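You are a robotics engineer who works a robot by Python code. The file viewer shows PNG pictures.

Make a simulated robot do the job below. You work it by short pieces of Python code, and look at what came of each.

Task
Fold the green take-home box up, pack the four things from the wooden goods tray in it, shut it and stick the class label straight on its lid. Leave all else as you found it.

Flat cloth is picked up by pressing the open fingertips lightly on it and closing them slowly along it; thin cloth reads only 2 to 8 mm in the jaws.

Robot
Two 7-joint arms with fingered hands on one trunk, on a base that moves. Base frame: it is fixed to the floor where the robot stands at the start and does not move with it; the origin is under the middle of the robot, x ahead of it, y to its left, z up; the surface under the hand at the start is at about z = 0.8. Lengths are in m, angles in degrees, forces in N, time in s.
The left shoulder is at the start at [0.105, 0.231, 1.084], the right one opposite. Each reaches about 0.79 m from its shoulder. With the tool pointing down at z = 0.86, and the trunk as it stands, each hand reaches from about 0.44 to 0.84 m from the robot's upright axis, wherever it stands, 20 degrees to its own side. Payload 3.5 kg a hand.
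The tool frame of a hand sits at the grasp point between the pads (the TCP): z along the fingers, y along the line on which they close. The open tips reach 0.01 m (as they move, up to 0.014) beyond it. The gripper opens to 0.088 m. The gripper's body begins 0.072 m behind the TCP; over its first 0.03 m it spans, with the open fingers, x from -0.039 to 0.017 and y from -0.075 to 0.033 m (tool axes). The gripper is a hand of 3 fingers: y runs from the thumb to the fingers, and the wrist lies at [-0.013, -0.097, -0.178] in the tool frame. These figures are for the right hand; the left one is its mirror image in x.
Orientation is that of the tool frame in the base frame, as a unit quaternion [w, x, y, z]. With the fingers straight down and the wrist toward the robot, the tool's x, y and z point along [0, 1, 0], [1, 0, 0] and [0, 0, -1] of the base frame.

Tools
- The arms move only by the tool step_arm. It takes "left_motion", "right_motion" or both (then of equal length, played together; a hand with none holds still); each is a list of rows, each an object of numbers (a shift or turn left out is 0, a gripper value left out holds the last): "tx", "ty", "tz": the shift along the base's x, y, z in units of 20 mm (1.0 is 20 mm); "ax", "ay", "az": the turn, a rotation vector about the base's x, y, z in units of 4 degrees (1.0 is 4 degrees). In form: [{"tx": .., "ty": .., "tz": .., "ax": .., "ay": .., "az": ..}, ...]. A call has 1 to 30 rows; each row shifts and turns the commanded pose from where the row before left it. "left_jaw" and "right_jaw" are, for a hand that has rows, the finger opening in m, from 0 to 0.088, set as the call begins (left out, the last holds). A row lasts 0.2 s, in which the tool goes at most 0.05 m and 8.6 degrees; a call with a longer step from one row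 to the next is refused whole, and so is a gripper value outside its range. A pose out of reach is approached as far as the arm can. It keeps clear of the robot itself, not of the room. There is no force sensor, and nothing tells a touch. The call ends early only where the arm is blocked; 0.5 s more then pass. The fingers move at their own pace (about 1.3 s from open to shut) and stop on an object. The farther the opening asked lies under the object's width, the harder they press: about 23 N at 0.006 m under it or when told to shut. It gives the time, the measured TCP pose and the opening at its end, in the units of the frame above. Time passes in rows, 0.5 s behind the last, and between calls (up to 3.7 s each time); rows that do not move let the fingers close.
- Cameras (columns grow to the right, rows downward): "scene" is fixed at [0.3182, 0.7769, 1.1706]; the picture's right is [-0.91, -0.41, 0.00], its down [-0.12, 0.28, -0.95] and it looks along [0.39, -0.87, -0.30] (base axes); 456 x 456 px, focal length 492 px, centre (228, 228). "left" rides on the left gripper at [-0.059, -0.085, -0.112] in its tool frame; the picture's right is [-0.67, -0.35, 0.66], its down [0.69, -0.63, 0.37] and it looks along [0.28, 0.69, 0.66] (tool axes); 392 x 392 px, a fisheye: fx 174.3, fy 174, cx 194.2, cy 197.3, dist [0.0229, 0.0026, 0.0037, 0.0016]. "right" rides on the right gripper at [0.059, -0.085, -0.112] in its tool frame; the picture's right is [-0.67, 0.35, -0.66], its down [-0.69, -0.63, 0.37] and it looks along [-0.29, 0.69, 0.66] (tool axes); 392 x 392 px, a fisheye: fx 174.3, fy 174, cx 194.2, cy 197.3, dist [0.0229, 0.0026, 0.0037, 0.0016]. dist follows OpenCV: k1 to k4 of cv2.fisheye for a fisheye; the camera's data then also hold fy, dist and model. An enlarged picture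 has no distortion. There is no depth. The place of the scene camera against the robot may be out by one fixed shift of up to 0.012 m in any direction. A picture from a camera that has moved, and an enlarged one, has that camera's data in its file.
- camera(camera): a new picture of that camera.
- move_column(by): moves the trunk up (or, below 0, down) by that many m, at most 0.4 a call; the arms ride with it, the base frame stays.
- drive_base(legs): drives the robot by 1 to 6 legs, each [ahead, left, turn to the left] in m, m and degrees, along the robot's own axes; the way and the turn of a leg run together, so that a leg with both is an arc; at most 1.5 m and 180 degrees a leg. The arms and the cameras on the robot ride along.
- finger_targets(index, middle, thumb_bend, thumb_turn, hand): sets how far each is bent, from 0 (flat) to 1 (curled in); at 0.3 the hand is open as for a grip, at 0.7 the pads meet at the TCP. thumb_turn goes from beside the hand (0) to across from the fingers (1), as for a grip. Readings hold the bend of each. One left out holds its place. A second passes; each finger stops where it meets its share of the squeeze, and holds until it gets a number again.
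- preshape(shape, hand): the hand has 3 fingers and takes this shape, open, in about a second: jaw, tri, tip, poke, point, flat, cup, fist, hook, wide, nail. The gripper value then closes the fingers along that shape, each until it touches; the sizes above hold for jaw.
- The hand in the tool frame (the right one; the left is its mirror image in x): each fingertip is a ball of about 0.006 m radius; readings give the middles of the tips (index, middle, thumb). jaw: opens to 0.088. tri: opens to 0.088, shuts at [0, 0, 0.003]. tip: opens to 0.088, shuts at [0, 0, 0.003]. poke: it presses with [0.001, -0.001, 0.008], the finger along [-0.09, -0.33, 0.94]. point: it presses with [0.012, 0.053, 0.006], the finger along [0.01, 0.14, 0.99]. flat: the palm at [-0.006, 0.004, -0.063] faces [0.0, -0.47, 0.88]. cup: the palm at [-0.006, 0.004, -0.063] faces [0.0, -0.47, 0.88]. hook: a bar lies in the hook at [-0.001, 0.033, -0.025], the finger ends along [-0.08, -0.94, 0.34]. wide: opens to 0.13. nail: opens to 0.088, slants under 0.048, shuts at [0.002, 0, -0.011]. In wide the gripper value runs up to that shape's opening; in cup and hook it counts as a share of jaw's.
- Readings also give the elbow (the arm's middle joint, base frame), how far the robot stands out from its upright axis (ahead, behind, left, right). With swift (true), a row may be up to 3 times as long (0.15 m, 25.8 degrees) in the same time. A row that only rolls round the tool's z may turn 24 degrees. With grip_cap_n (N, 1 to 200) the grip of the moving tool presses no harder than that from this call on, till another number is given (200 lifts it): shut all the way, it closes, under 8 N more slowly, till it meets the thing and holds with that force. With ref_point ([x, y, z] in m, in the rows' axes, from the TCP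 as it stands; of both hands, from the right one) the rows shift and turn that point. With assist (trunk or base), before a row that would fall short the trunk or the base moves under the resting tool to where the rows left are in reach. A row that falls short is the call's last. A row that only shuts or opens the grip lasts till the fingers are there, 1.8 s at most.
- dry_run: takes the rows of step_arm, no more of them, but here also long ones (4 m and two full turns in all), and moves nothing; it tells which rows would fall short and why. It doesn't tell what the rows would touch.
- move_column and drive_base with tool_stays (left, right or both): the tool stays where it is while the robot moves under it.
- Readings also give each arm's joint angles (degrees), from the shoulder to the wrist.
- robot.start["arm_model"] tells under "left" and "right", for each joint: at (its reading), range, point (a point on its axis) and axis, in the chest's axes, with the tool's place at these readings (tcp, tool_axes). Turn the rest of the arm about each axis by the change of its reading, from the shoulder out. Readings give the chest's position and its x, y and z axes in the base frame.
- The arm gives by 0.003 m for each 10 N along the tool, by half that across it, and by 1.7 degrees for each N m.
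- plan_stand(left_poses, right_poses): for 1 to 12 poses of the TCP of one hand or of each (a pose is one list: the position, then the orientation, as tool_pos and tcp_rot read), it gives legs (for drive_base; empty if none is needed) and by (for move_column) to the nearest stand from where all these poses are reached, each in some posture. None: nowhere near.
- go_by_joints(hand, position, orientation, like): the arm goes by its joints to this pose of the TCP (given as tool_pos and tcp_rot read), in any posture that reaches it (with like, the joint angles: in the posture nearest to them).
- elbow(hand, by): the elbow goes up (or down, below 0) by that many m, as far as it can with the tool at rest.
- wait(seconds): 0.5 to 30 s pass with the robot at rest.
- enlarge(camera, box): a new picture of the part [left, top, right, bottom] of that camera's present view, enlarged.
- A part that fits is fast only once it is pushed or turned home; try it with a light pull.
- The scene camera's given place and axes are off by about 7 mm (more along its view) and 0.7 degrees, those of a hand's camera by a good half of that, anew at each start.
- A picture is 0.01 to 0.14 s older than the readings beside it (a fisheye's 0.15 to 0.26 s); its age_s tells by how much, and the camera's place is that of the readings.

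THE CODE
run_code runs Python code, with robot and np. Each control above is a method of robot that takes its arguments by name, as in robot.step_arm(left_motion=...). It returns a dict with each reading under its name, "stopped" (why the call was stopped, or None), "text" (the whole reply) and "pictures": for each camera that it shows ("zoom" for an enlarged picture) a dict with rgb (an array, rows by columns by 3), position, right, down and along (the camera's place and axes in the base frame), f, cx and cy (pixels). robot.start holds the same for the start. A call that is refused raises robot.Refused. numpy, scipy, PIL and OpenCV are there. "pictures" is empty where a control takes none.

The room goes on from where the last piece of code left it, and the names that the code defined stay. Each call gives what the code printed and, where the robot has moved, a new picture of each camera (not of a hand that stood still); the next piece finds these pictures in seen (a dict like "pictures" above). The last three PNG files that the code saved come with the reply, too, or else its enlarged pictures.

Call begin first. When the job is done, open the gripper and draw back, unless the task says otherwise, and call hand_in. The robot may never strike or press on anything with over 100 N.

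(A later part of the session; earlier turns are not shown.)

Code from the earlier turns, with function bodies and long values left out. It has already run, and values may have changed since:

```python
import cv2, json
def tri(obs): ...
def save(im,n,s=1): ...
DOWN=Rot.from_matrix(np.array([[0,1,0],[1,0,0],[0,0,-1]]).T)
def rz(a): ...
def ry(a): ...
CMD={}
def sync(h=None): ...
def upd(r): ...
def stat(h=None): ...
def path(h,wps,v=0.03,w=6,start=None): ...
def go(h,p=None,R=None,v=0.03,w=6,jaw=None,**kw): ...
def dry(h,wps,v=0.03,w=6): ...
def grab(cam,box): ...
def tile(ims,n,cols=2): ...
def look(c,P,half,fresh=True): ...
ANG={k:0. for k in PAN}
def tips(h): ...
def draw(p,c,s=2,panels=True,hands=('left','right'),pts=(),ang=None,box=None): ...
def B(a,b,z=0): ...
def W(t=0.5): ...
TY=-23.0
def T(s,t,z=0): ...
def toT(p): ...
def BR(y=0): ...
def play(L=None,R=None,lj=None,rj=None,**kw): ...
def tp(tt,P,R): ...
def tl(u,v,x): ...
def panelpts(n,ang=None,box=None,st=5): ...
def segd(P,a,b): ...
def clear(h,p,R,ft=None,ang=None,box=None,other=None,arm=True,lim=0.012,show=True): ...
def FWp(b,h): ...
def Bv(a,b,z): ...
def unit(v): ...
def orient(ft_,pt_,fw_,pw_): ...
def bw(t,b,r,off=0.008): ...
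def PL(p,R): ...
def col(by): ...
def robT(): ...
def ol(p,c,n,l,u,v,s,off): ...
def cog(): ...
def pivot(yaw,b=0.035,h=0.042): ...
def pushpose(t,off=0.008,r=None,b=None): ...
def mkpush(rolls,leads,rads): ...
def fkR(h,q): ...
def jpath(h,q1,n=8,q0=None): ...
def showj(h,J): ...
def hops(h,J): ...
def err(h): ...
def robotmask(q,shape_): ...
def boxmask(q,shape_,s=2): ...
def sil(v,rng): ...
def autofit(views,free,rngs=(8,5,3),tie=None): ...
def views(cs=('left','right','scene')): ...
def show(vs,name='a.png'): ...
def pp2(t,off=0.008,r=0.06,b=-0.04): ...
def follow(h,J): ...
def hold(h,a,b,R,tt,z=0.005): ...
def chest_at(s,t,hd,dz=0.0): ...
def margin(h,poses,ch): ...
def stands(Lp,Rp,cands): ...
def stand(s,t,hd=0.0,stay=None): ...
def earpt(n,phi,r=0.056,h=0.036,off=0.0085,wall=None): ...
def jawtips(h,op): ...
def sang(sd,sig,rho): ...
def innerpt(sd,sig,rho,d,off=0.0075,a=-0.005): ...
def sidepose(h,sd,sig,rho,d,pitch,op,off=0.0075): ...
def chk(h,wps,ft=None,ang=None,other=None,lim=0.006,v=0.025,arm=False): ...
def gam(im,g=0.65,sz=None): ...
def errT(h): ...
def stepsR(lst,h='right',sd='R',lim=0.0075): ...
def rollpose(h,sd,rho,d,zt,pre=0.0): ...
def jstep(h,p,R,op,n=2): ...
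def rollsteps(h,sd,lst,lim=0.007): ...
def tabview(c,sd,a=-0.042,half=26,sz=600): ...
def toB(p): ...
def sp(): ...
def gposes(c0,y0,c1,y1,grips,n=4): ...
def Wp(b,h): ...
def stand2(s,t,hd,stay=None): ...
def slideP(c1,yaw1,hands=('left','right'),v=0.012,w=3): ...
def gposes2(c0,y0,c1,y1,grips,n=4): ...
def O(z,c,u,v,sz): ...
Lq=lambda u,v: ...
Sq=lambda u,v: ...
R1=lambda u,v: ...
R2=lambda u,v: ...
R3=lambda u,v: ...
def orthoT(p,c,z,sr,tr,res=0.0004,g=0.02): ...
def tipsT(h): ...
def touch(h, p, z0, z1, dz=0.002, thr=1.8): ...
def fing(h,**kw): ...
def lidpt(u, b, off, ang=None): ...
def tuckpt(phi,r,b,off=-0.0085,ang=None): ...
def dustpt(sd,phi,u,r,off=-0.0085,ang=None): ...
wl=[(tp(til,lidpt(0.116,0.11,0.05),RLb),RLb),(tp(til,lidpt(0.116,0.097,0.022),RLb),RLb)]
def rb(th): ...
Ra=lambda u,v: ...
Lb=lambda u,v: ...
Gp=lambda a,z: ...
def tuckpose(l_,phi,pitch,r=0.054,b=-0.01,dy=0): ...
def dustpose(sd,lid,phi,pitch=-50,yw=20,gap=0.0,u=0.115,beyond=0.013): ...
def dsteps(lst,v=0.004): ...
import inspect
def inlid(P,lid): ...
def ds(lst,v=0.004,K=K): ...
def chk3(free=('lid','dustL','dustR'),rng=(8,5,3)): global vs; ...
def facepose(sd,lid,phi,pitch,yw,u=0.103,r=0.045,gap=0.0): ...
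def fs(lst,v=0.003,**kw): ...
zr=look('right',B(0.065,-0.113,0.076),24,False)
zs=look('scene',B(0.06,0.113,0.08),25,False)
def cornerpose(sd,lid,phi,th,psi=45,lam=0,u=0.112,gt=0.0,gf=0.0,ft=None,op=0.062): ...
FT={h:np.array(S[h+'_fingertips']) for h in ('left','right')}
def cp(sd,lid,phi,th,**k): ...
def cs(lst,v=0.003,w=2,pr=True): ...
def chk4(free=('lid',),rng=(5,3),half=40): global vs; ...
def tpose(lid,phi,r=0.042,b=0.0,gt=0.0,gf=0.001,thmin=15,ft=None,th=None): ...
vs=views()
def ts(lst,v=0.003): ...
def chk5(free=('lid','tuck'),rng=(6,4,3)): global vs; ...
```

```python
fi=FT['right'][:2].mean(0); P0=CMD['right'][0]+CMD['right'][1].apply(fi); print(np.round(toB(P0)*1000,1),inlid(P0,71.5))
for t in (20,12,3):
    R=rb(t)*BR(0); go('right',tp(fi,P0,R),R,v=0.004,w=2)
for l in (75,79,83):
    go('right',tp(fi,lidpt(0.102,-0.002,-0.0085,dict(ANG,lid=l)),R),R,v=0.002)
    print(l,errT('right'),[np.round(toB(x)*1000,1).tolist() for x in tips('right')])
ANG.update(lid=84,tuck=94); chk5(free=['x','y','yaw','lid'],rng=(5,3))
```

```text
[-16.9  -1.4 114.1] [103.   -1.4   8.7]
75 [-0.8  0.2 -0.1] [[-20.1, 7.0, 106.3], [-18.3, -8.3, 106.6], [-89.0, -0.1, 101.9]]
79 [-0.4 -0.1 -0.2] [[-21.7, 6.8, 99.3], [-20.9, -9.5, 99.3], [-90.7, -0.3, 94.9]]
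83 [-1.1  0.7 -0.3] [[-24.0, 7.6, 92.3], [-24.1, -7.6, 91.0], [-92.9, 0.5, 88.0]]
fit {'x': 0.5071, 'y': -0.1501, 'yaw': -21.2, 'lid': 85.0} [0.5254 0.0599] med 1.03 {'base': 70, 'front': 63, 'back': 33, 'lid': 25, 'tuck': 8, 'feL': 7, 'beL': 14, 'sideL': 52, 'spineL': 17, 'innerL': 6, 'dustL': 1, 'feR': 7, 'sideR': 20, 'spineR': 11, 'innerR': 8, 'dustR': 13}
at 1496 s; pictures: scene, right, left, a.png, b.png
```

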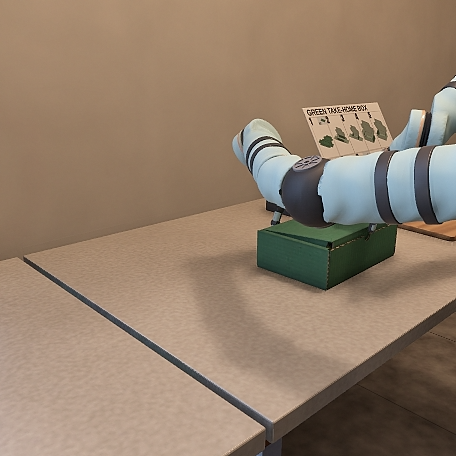

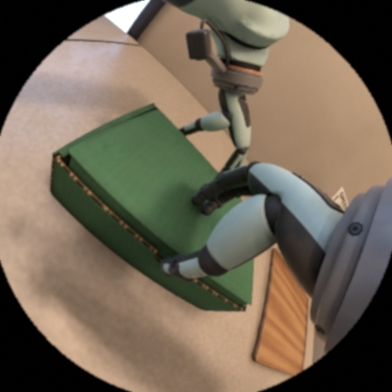

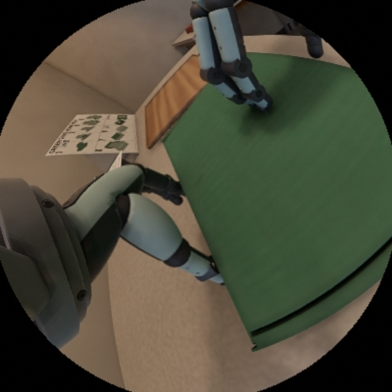

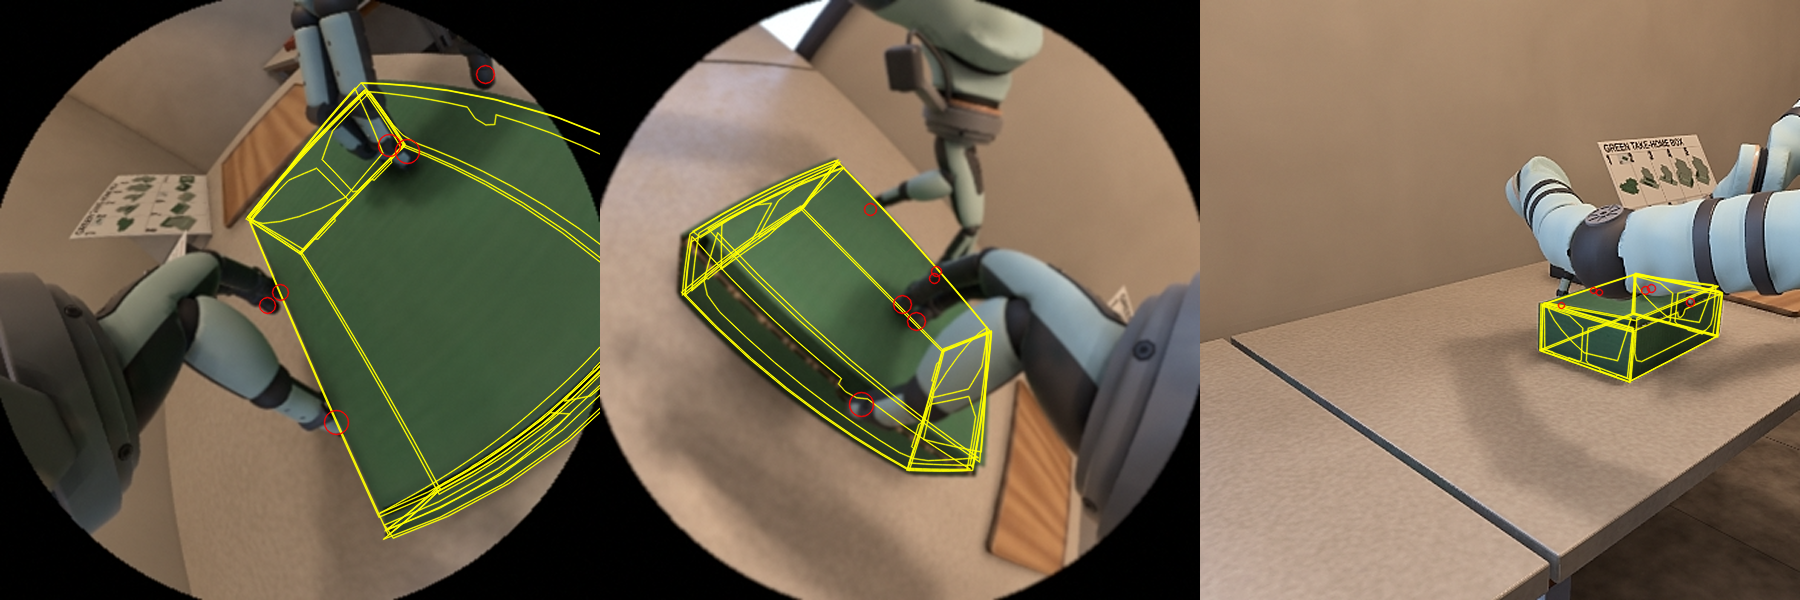

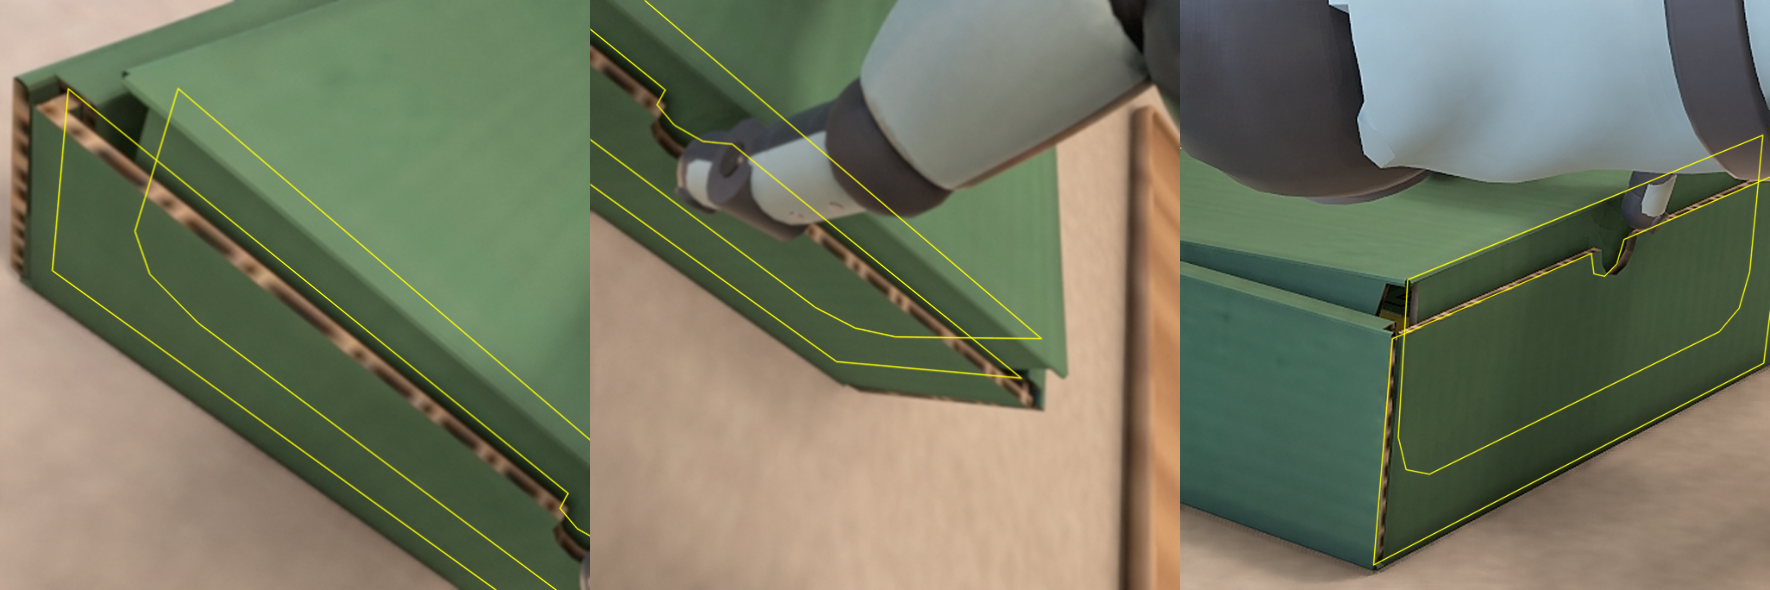

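```python
play(L=path('left',[(CMD['left'][0]+Bv(0.012,0,0),None),(B(0.11,0.03,0.15),None)],0.012,3))
R=CMD['right'][1]
for l in (86,88,89.5,90.5):
    go('right',tp(fi,lidpt(0.102,-0.002,-0.0095,dict(ANG,lid=l)),R),R,v=0.002)
    print(l,errT('right'),[np.round(toB(x)*1000,1).tolist() for x in tips('right')])
ANG.update(lid=90,tuck=90); chk5(free=['lid'],rng=(4,3))
```

```text
86 [-0.6  0.8  1. ] [[-24.1, 7.6, 89.3], [-22.7, -8.1, 89.7], [-93.2, 1.7, 85.0]]
88 [-0.9 -0.2 -0.6] [[-24.8, 6.7, 84.1], [-25.0, -9.1, 84.2], [-93.9, 0.7, 79.8]]
89.5 [-2.2  0.7 -0.6] [[-26.4, 7.6, 81.5], [-26.5, -8.2, 81.6], [-95.4, 1.7, 77.2]]
90.5 [-0.7  1.2  1.4] [[-25.0, 8.2, 81.7], [-25.2, -7.4, 82.4], [-94.0, 2.0, 77.4]]
fit {'lid': 88.7} [0.5254 0.0599] med 1.0 {'base': 78, 'front': 75, 'back': 72, 'lid': 60, 'tuck': 8, 'feL': 5, 'beL': 14, 'sideL': 56, 'spineL': 25, 'innerL': 5, 'dustL': 1, 'feR': 13, 'beR': 2, 'sideR': 42, 'spineR': 24, 'innerR': 8, 'dustR': 7}
at 1501 s; pictures: scene, right, left, a.png, b.png
```

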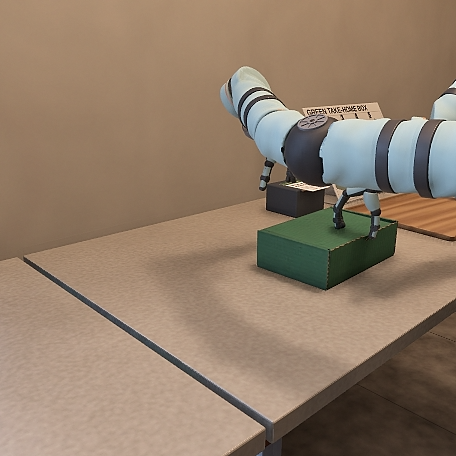

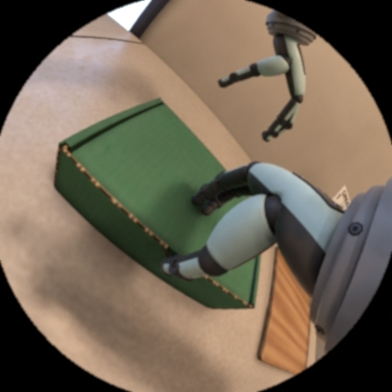

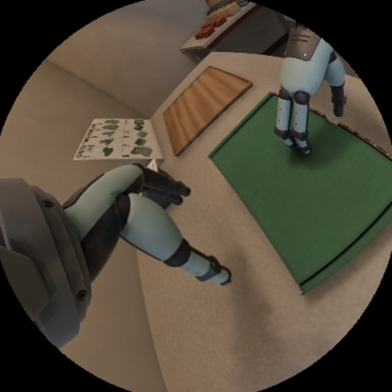

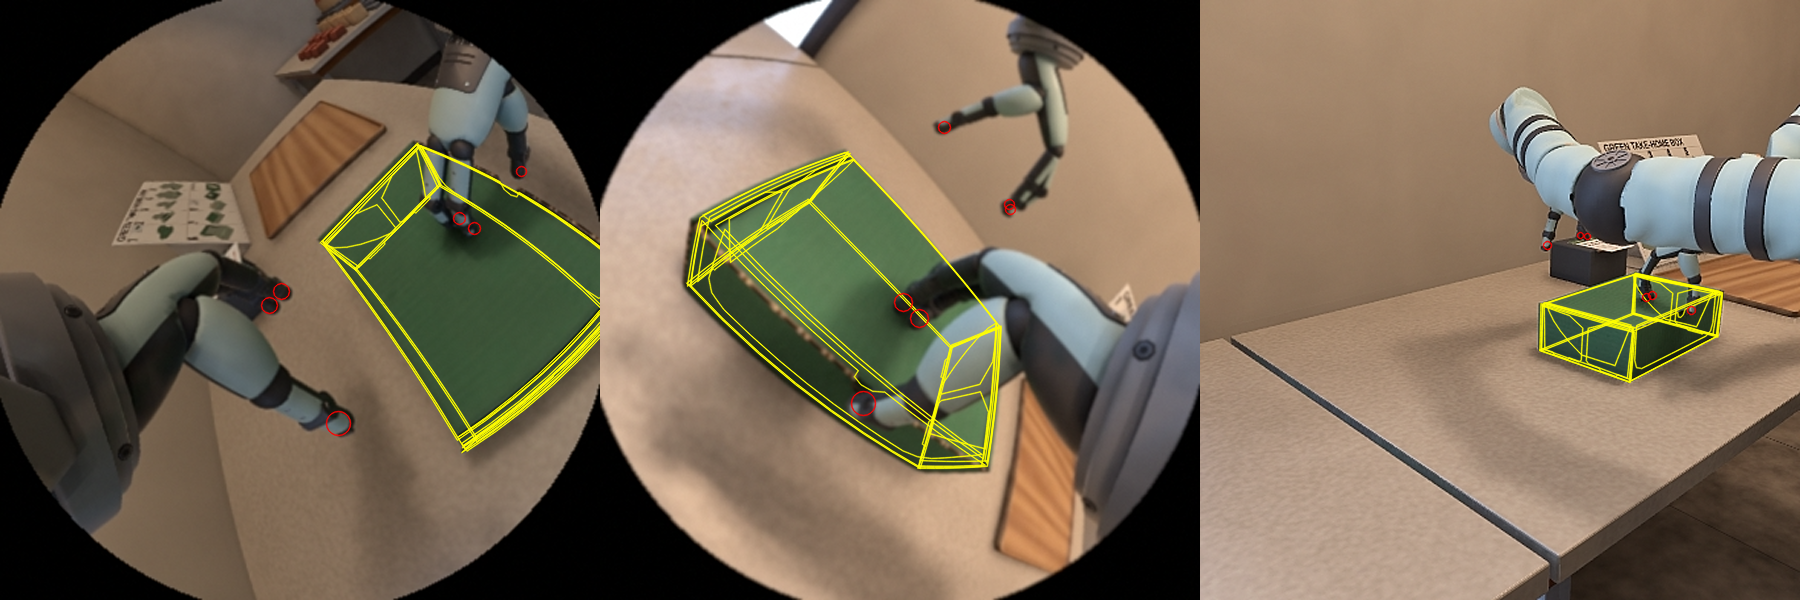

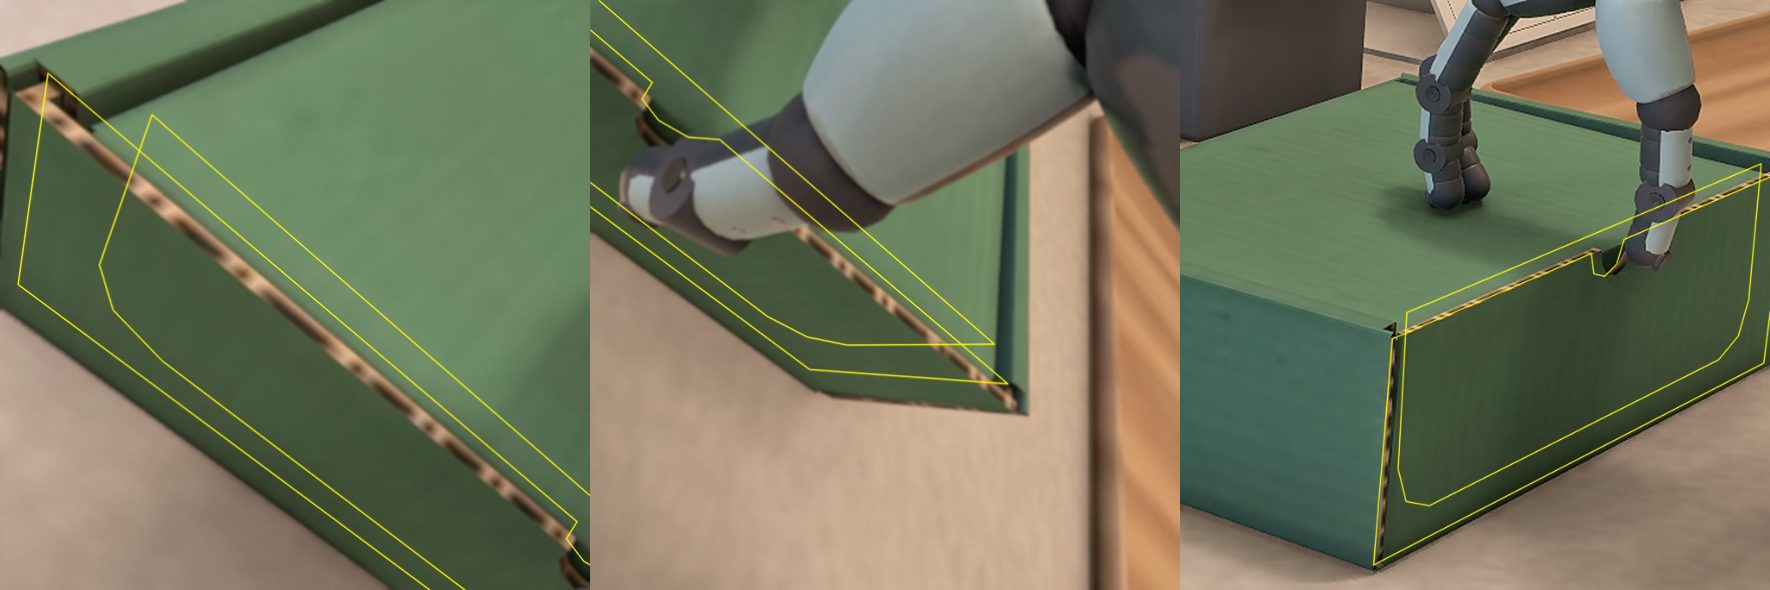

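```python
go('right',CMD['right'][0]+[0,0,0.012],None,v=0.002)
go('right',CMD['right'][0]+[0,0,0.05],None,v=0.012)
def lidshot():
    a=look('scene',B(-0.04,0.08,0.074),30); b=look('scene',B(-0.04,-0.09,0.074),30,False); return [cv2.resize(gam(z['rgb'],0.8),(600,600),interpolation=cv2.INTER_CUBIC) for z in (a,b)]
s1=lidshot(); W(10); s2=lidshot(); tile(s1+s2,'b.png',2)
```

```text
at 1514 s; pictures: scene, right, b.png
```

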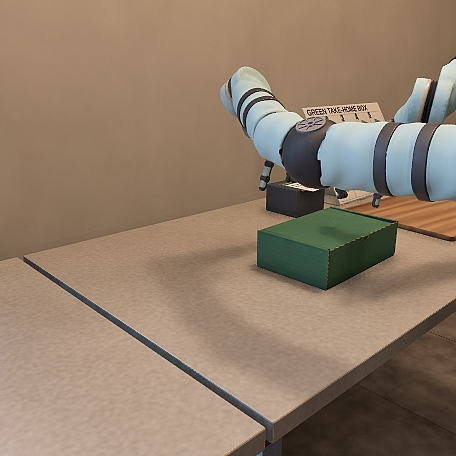

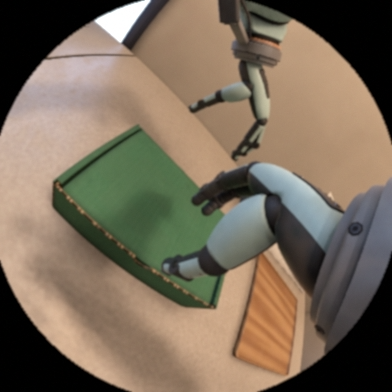

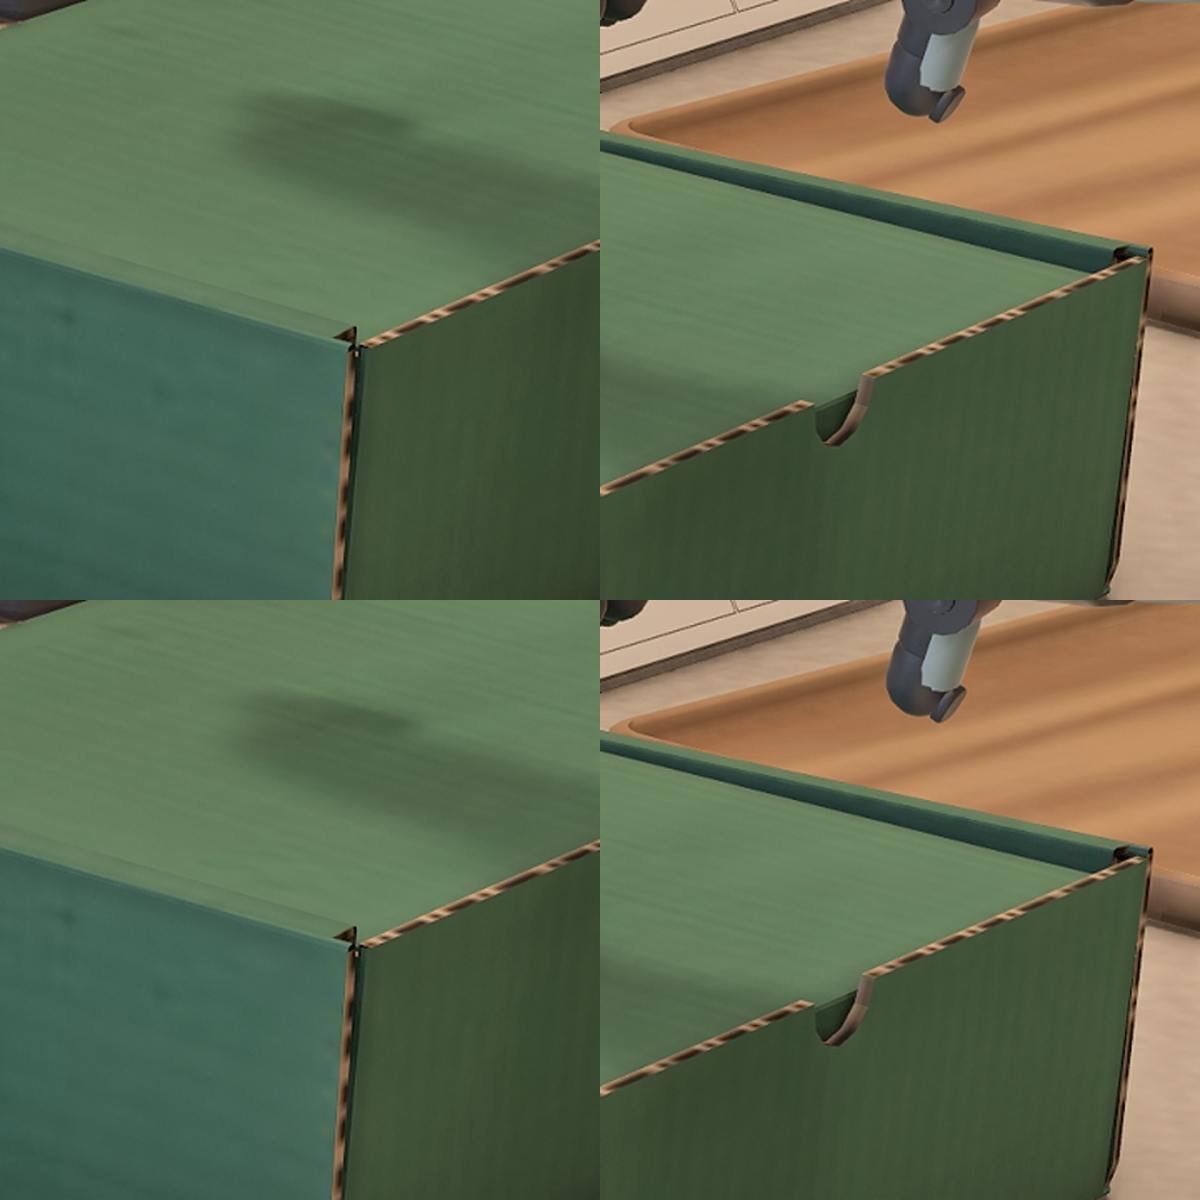

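```python
ANG.update(lid=91.5,tuck=89)
def TR(yaw,lean=0): return rz(TY+yaw)*ry(-lean)*DOWN
wr=[(T(0.50,-0.05,1.0),TR(0,10)),(T(0.66,-0.22,0.99),TR(0,15))]
r=dry('right',wr)
play(R=path('right',wr,0.025,4))
wl=[(T(0.58,0.16,1.0),TR(-60,10)),(T(0.42,0.24,0.97),TR(-30,15)),(T(0.36,0.24,0.92),TR(-30,20))]
r=dry('left',wl)
play(L=path('left',wl,0.025,5)); stat()
zs=look('scene',T(0.8,-0.2,0.86),38); zr=look('right',T(0.8,-0.2,0.86),50)
tile([cv2.resize(z['rgb'],(800,800),interpolation=cv2.INTER_CUBIC) for z in (zs,zr)],'b.png',2)
```

```text
right hand would fall short: row 2, 3, 4 (row 2: the arm is stretched; short by 0.169 m and 1.0 degrees; no clear posture reaches the last pose from here; it does with the base 0.45 m ahead and 0.0 to the left and the trunk moved by 0.3; with assist the robot looks for a place from which the rows are in reach)
right fingertips at the last pose, as now bent (base frame): [[0.554, -0.468, 1.794], [0.549, -0.483, 1.793], [0.49, -0.448, 1.776]]
STOPPED: None ['right hand out of reach, approached as far as the arm can: row 17 (row 17: the arm is stretched; short by 0.012 m and 0.0 degrees)']
left pos [ 0.6188 -0.1609  0.9496] err mm [-1.7  1.1  1.1] rot err [-0.3 -0.1 -0.2] open 0.0809 jaw q [89.7, 43.2, -43.7, 49.8, 127.8, -97.3, -24.3]
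right pos [ 0.446  -0.181   1.3455] err mm [   3.6   44.2 -330.7] rot err [1.1 2.4 0.2] open 0.058 jaw q [156.2, 11.8, -79.2, 8.8, 134.9, -114.9, 61.2]
Traceback (most recent call last):
  File "code250", line 5, in <module>
    play(R=path('right',wr,0.025,4))
    ~~~~^^^^^^^^^^^^^^^^^^^^^^^^^^^^
  File "code31", line 18, in play
    raise Stop(r['stopped'])
Stop: None
at 1518 s; pictures: scene, right
```

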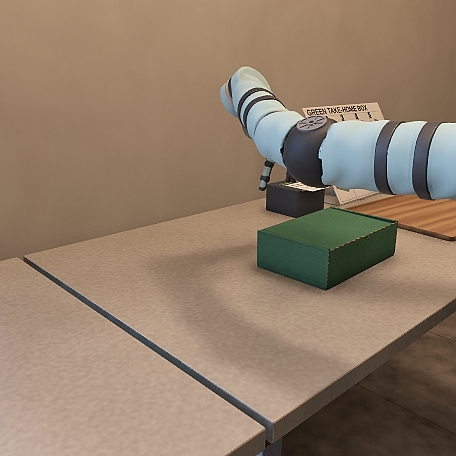

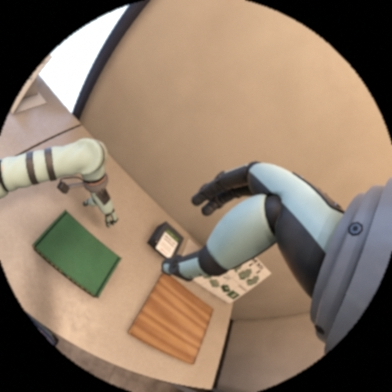

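```python
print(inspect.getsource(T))
wr=[(T(0.48,-0.10,0.30),TR(0,10))]
r=dry('right',wr); assert 'every row' in r['text']
play(R=path('right',wr,0.025,4))
wl=[(T(0.58,0.16,0.20),TR(-60,10)),(T(0.42,0.24,0.17),TR(-30,15)),(T(0.37,0.24,0.13),TR(-30,20))]
r=dry('left',wl); assert 'every row' in r['text']
play(L=path('left',wl,0.025,5)); stat()
wr=[(T(0.66,-0.22,0.19),TR(0,20))]
r=dry('right',wr); assert 'every row' in r['text']
play(R=path('right',wr,0.025,4))
zs=look('scene',T(0.8,-0.2,0.06),38); zr=look('right',T(0.8,-0.2,0.06),50)
tile([cv2.resize(z['rgb'],(800,800),interpolation=cv2.INTER_CUBIC) for z in (zs,zr)],'b.png',2)
```

```text
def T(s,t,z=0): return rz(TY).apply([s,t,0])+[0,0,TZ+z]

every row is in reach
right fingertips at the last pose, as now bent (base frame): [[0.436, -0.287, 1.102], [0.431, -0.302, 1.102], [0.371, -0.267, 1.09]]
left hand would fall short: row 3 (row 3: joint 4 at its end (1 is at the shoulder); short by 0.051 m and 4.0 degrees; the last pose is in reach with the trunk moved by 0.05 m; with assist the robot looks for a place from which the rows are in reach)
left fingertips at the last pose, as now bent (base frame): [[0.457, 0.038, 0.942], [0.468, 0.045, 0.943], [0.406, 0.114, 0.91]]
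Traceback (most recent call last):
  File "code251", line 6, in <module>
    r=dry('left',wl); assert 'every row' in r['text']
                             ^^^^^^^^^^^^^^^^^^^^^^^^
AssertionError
at 1521 s; pictures: scene, right
```

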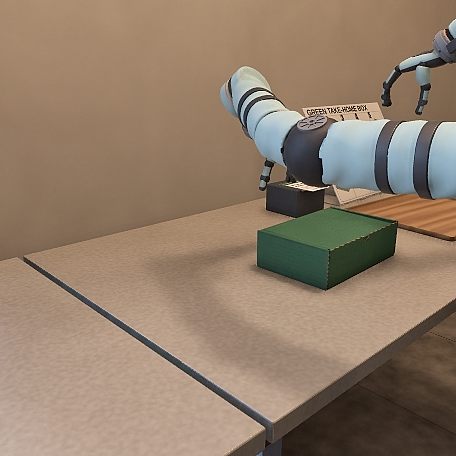

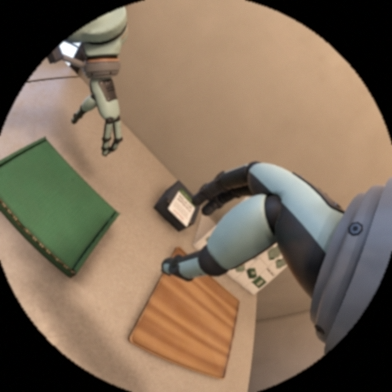

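```python
wl=[(T(0.58,0.16,0.20),TR(-60,10)),(T(0.47,0.25,0.16),TR(-30,15)),(T(0.46,0.27,0.10),TR(-20,20))]
r=dry('left',wl); assert 'every row' in r['text']
play(L=path('left',wl,0.025,5)); stat()
wr=[(T(0.66,-0.22,0.19),TR(0,20))]
r=dry('right',wr); assert 'every row' in r['text']
play(R=path('right',wr,0.025,4))
zs=look('scene',T(0.8,-0.2,0.06),38); zr=look('right',T(0.8,-0.2,0.06),50)
tile([cv2.resize(z['rgb'],(800,800),interpolation=cv2.INTER_CUBIC) for z in (zs,zr)],'b.png',2)
```

```text
every row is in reach
left fingertips at the last pose, as now bent (base frame): [[0.558, 0.035, 0.912], [0.568, 0.044, 0.913], [0.494, 0.101, 0.88]]
left pos [0.5267 0.0682 0.8986] err mm [-2.2 -0.6  0.1] rot err [-0.  -0.1  0. ] open 0.0809 jaw q [36.0, 109.5, -39.2, 138.6, 32.7, -40.4, 98.1]
right pos [ 0.4029 -0.2807  1.1004] err mm [ 0.1 -1.1  1.9] rot err [-0.4  0.2  0.3] open 0.058 jaw q [130.6, 58.1, -86.6, 104.6, 101.0, -82.0, 94.4]
every row is in reach
right fingertips at the last pose, as now bent (base frame): [[0.554, -0.468, 0.998], [0.549, -0.483, 0.997], [0.492, -0.449, 0.974]]
at 1527 s; pictures: scene, right, left, b.png
```

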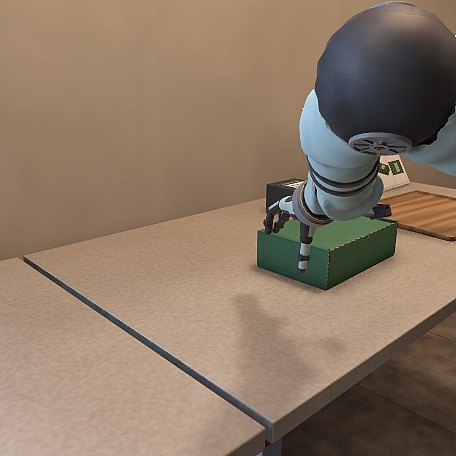

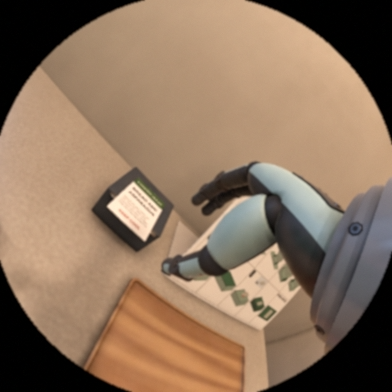

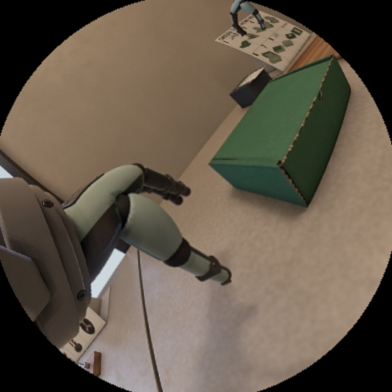

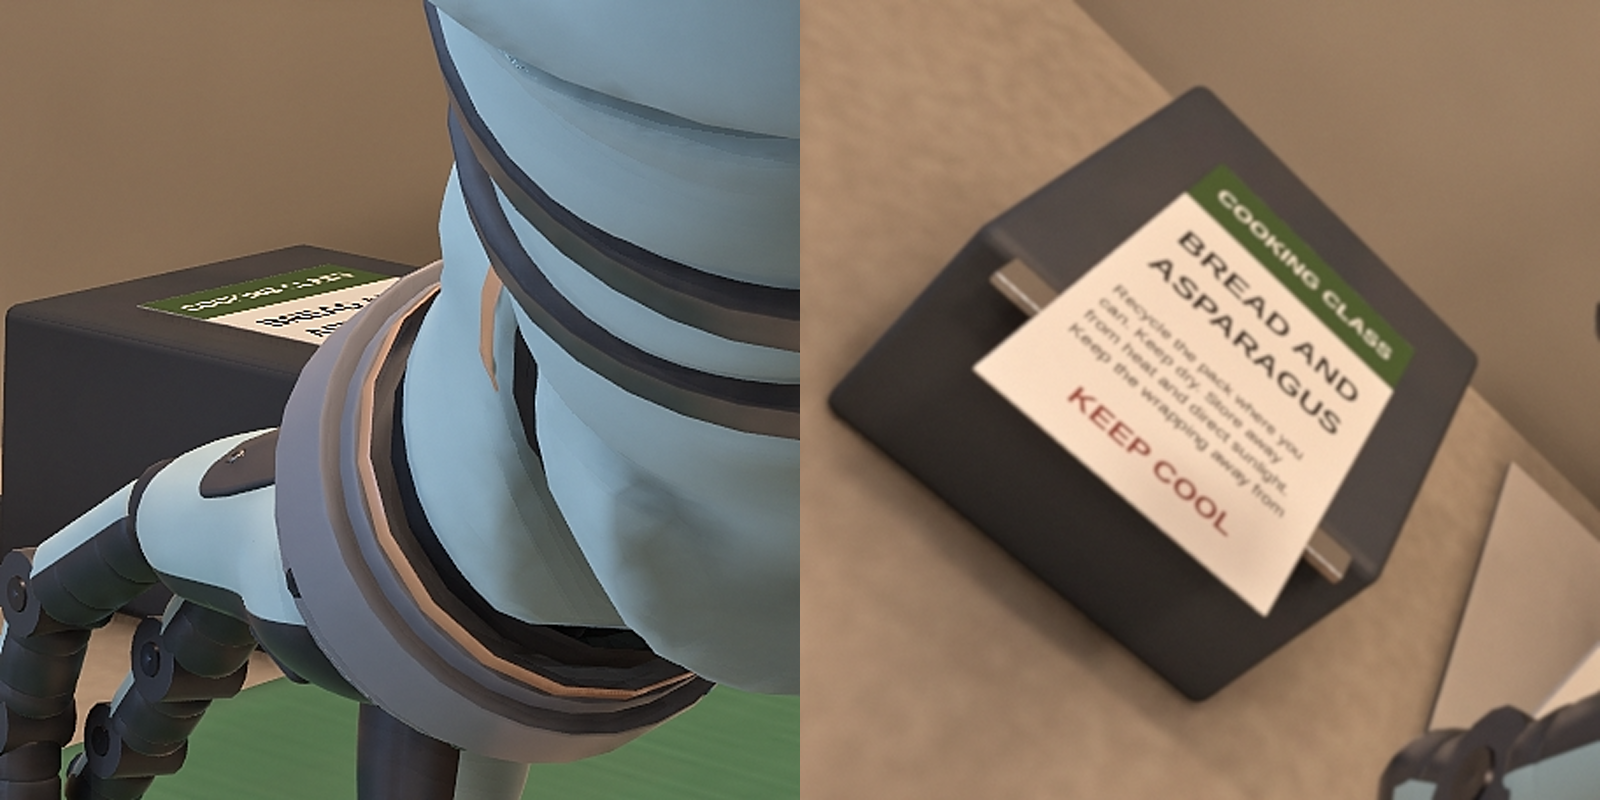

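```python
LV=[('right',zr)]
r=upd(robot.elbow(hand='left',by=-0.15)); print(r['text'][:300]); sync(); stat()
zs=look('scene',T(0.8,-0.2,0.06),38)
go('right',T(0.66,-0.36,0.17),TR(0,30),v=0.025)
zr2=look('right',T(0.8,-0.2,0.06),50); zc=look('right',T(0.76,-0.47,0.07),60,False)
tile([cv2.resize(z['rgb'],(800,800),interpolation=cv2.INTER_CUBIC) for z in (zs,zr2)],'b.png',2)
save(cv2.resize(zc['rgb'],(900,900),interpolation=cv2.INTER_CUBIC),'c.png')
```

```text
time: 1529.1
left_tool_pos: [0.5269, 0.0681, 0.8981]
left_tcp_rot: [0.159, 0.903, 0.394, 0.07]
left_opening: 0.0809
left_shape: jaw
left_bend: [0.31, 0.31, 0.34, 0.97]
left_fingertips: [[-0.0051, 0.0485, 0.0023], [0.0087, 0.049, 0.0029], [0.0001, -0.0481, 0.0023]]
left_joint angles: [5.6, 78.4, 6.4,
left pos [0.5269 0.0681 0.8981] err mm [0. 0. 0.] rot err [0. 0. 0.] open 0.0809 jaw q [5.6, 78.4, 6.4, 136.7, 58.5, -62.0, 64.1]
right pos [ 0.5218 -0.4594  0.9892] err mm [0. 0. 0.] rot err [0. 0. 0.] open 0.058 jaw q [106.6, 50.4, -85.7, 70.4, 74.2, -47.7, 64.6]
at 1531 s; pictures: scene, right, b.png, c.png
```

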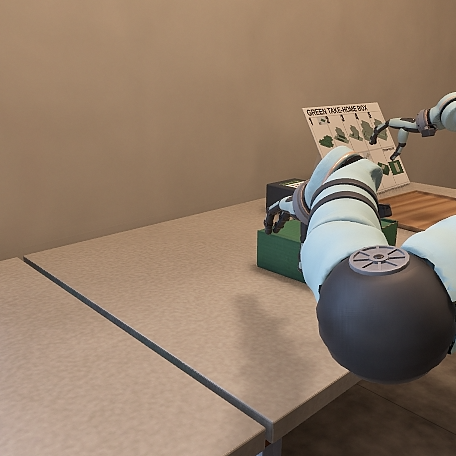

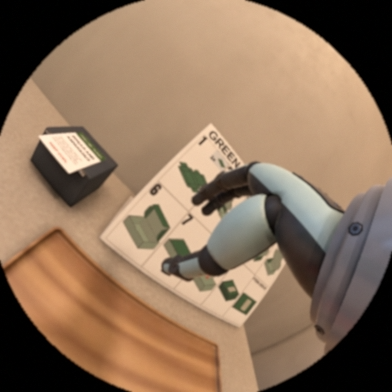

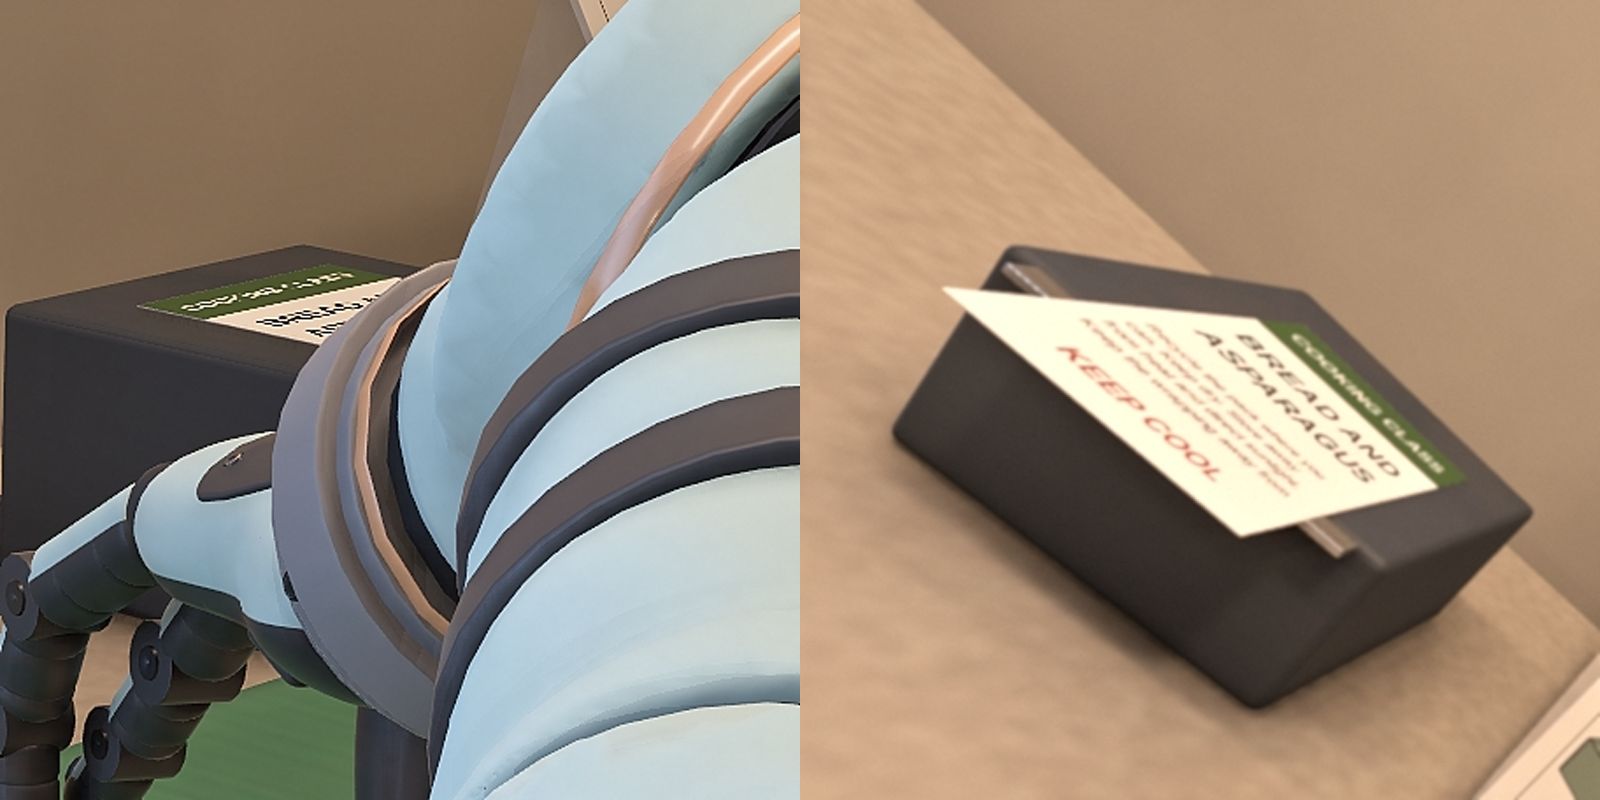

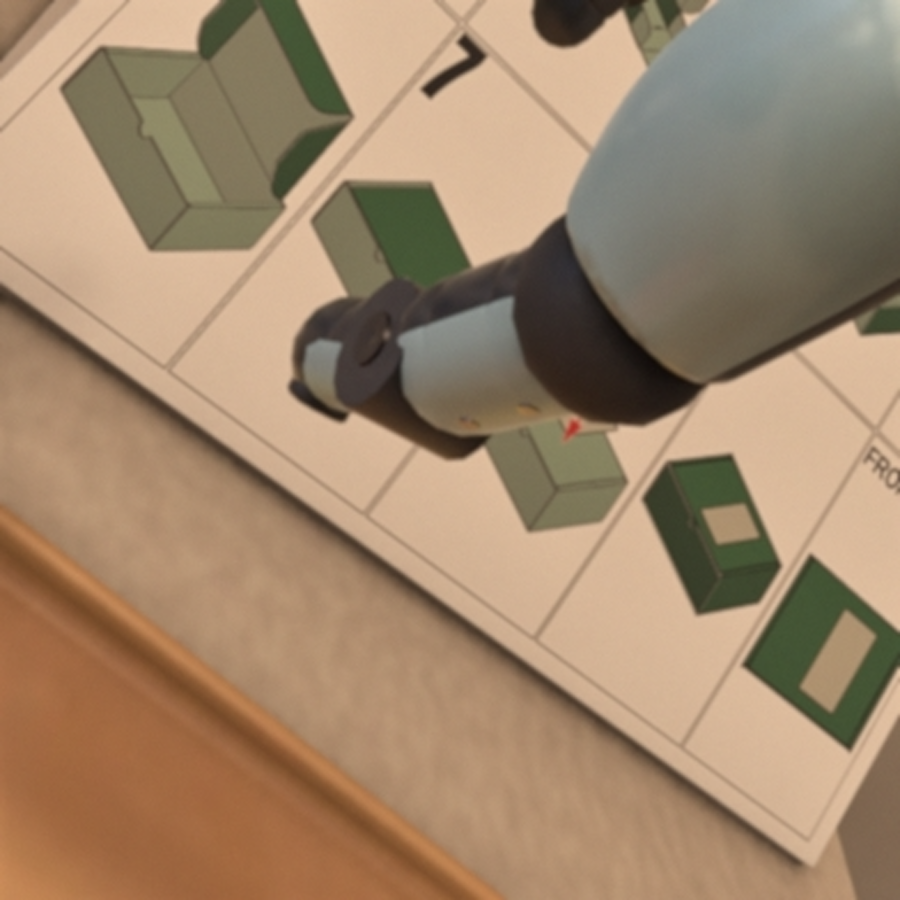

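```python
c1={'FL':(173,369),'FR':(467,616),'BR':(613,348),'BL':(420,165),'pL':(190,278),'pR':(537,584),'dBL':(400,85),'dBR':(678,360),'dFLb':(28,403),'dFRb':(396,702)}
c2={'FL':(143,288),'FR':(439,536),'BR':(668,483),'BL':(499,323),'pL':(202,268),'pR':(539,556),'dBL':(505,289),'dBR':(733,511),'dFLb':(92,433),'dFRb':(455,711)}
c3={'BL':(139,306),'BR':(334,264),'dBL':(5,308),'dBR':(302,244)}
LC={}
for k in c1:
    ob=[O(zr,'right',*c1[k],800),O(zr2,'right',*c2[k],800)]
    X,e=tri(ob); s_=''
    if k in c3: X3,e3=tri(ob+[O(zs,'scene',*c3[k],800)]); s_=(np.round(toT(X3),4),np.round(e3,4))
    LC[k]=X; print(k,np.round(toT(X),4),np.round(e,4),s_)
print(np.linalg.norm(LC['FL']-LC['FR']),np.linalg.norm(LC['BL']-LC['BR']),np.linalg.norm(LC['FL']-LC['BL']),np.linalg.norm(LC['FR']-LC['BR']))
go('right',T(0.64,-0.60,0.20),TR(-15,30),v=0.025)
zc=look('right',T(0.755,-0.54,0.05),50)
save(cv2.resize(zc['rgb'],(900,900),interpolation=cv2.INTER_CUBIC),'c.png')
```

```text
FL [ 0.7281 -0.1546  0.0745] [0.0004 0.0004] 
FR [ 0.7263 -0.2308  0.075 ] [0.0008 0.0008] 
BR [ 0.8447 -0.2326  0.0726] [0.0011 0.0011] (array([ 0.8418, -0.2327,  0.0745]), array([0.0011, 0.0016, 0.0006]))
BL [ 0.8394 -0.1569  0.0758] [0.0008 0.0008] (array([ 0.8425, -0.156 ,  0.0745]), array([0.001 , 0.0012, 0.0008]))
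pL [ 0.7527 -0.1429  0.0718] [0.0005 0.0005] 
pR [ 0.7501 -0.2434  0.0725] [0.0005 0.0005] 
dBL [ 0.8686 -0.1366  0.0735] [0.0002 0.0002] (array([ 0.8707, -0.1359,  0.0727]), array([0.0005, 0.0002, 0.0004]))
dBR [ 0.8654 -0.2538  0.0735] [0.0007 0.0007] (array([ 0.8686, -0.2537,  0.0726]), array([0.001 , 0.0012, 0.0013]))
dFLb [ 7.627e-01 -1.351e-01  7.000e-04] [0.0006 0.0006] 
dFRb [ 7.614e-01 -2.519e-01 -5.000e-04] [0.0005 0.0005] 
0.07623217372189972 0.07595039215293713 0.11132046602383672 0.11842098563634201
STOPPED: None ['right hand out of reach, approached as far as the arm can: row 10 (row 10: the arm is stretched; short by 0.02 m and 1.0 degrees)']
left pos [0.5262 0.0678 0.8988] err mm [-0.7 -0.3  0.7] rot err [-0. -0.  0.] open 0.0809 jaw q [5.4, 78.8, 6.9, 136.9, 58.8, -62.1, 64.4]
right pos [ 0.3628 -0.7886  0.9958] err mm [ 8.1 13.8 -2.7] rot err [ 0.2 -0.   1.3] open 0.058 jaw q [93.8, 52.0, -59.5, 11.2, 120.7, -36.1, -25.7]
Traceback (most recent call last):
  File "code254", line 11, in <module>
    go('right',T(0.64,-0.60,0.20),TR(-15,30),v=0.025)
    ~~^^^^^^^^^^^^^^^^^^^^^^^^^^^^^^^^^^^^^^^^^^^^^^^
  File "code5", line 62, in go
    return play(L=P,lj=jaw,**kw) if h=='left' else play(R=P,rj=jaw,**kw)
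                                                   ~~~~^^^^^^^^^^^^^^^^^
  File "code31", line 18, in play
    raise Stop(r['stopped'])
Stop: None
at 1534 s; pictures: scene, right
```

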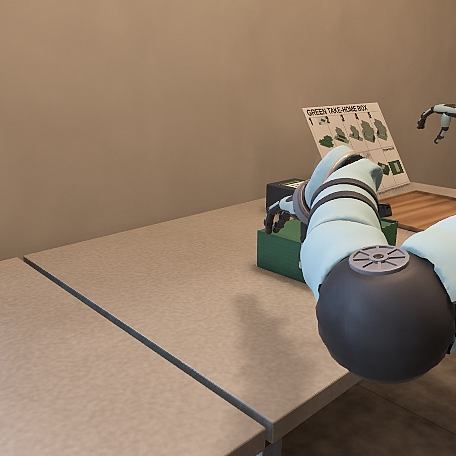

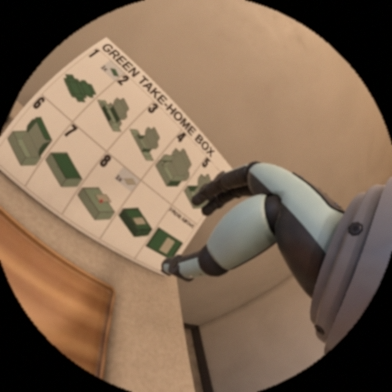

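```python
zc=grab('right',[75,150,195,270]); zc2=grab('right',[115,198,185,268])
def rot(im,a): 
    M=cv2.getRotationMatrix2D((im.shape[1]/2,im.shape[0]/2),a,1); return cv2.warpAffine(im,M,im.shape[1::-1])
tile([rot(cv2.resize(z['rgb'],(850,850),interpolation=cv2.INTER_CUBIC),35) for z in (zc,zc2)],'b.png',2)
```

```text
at 1534 s; pictures: b.png
```

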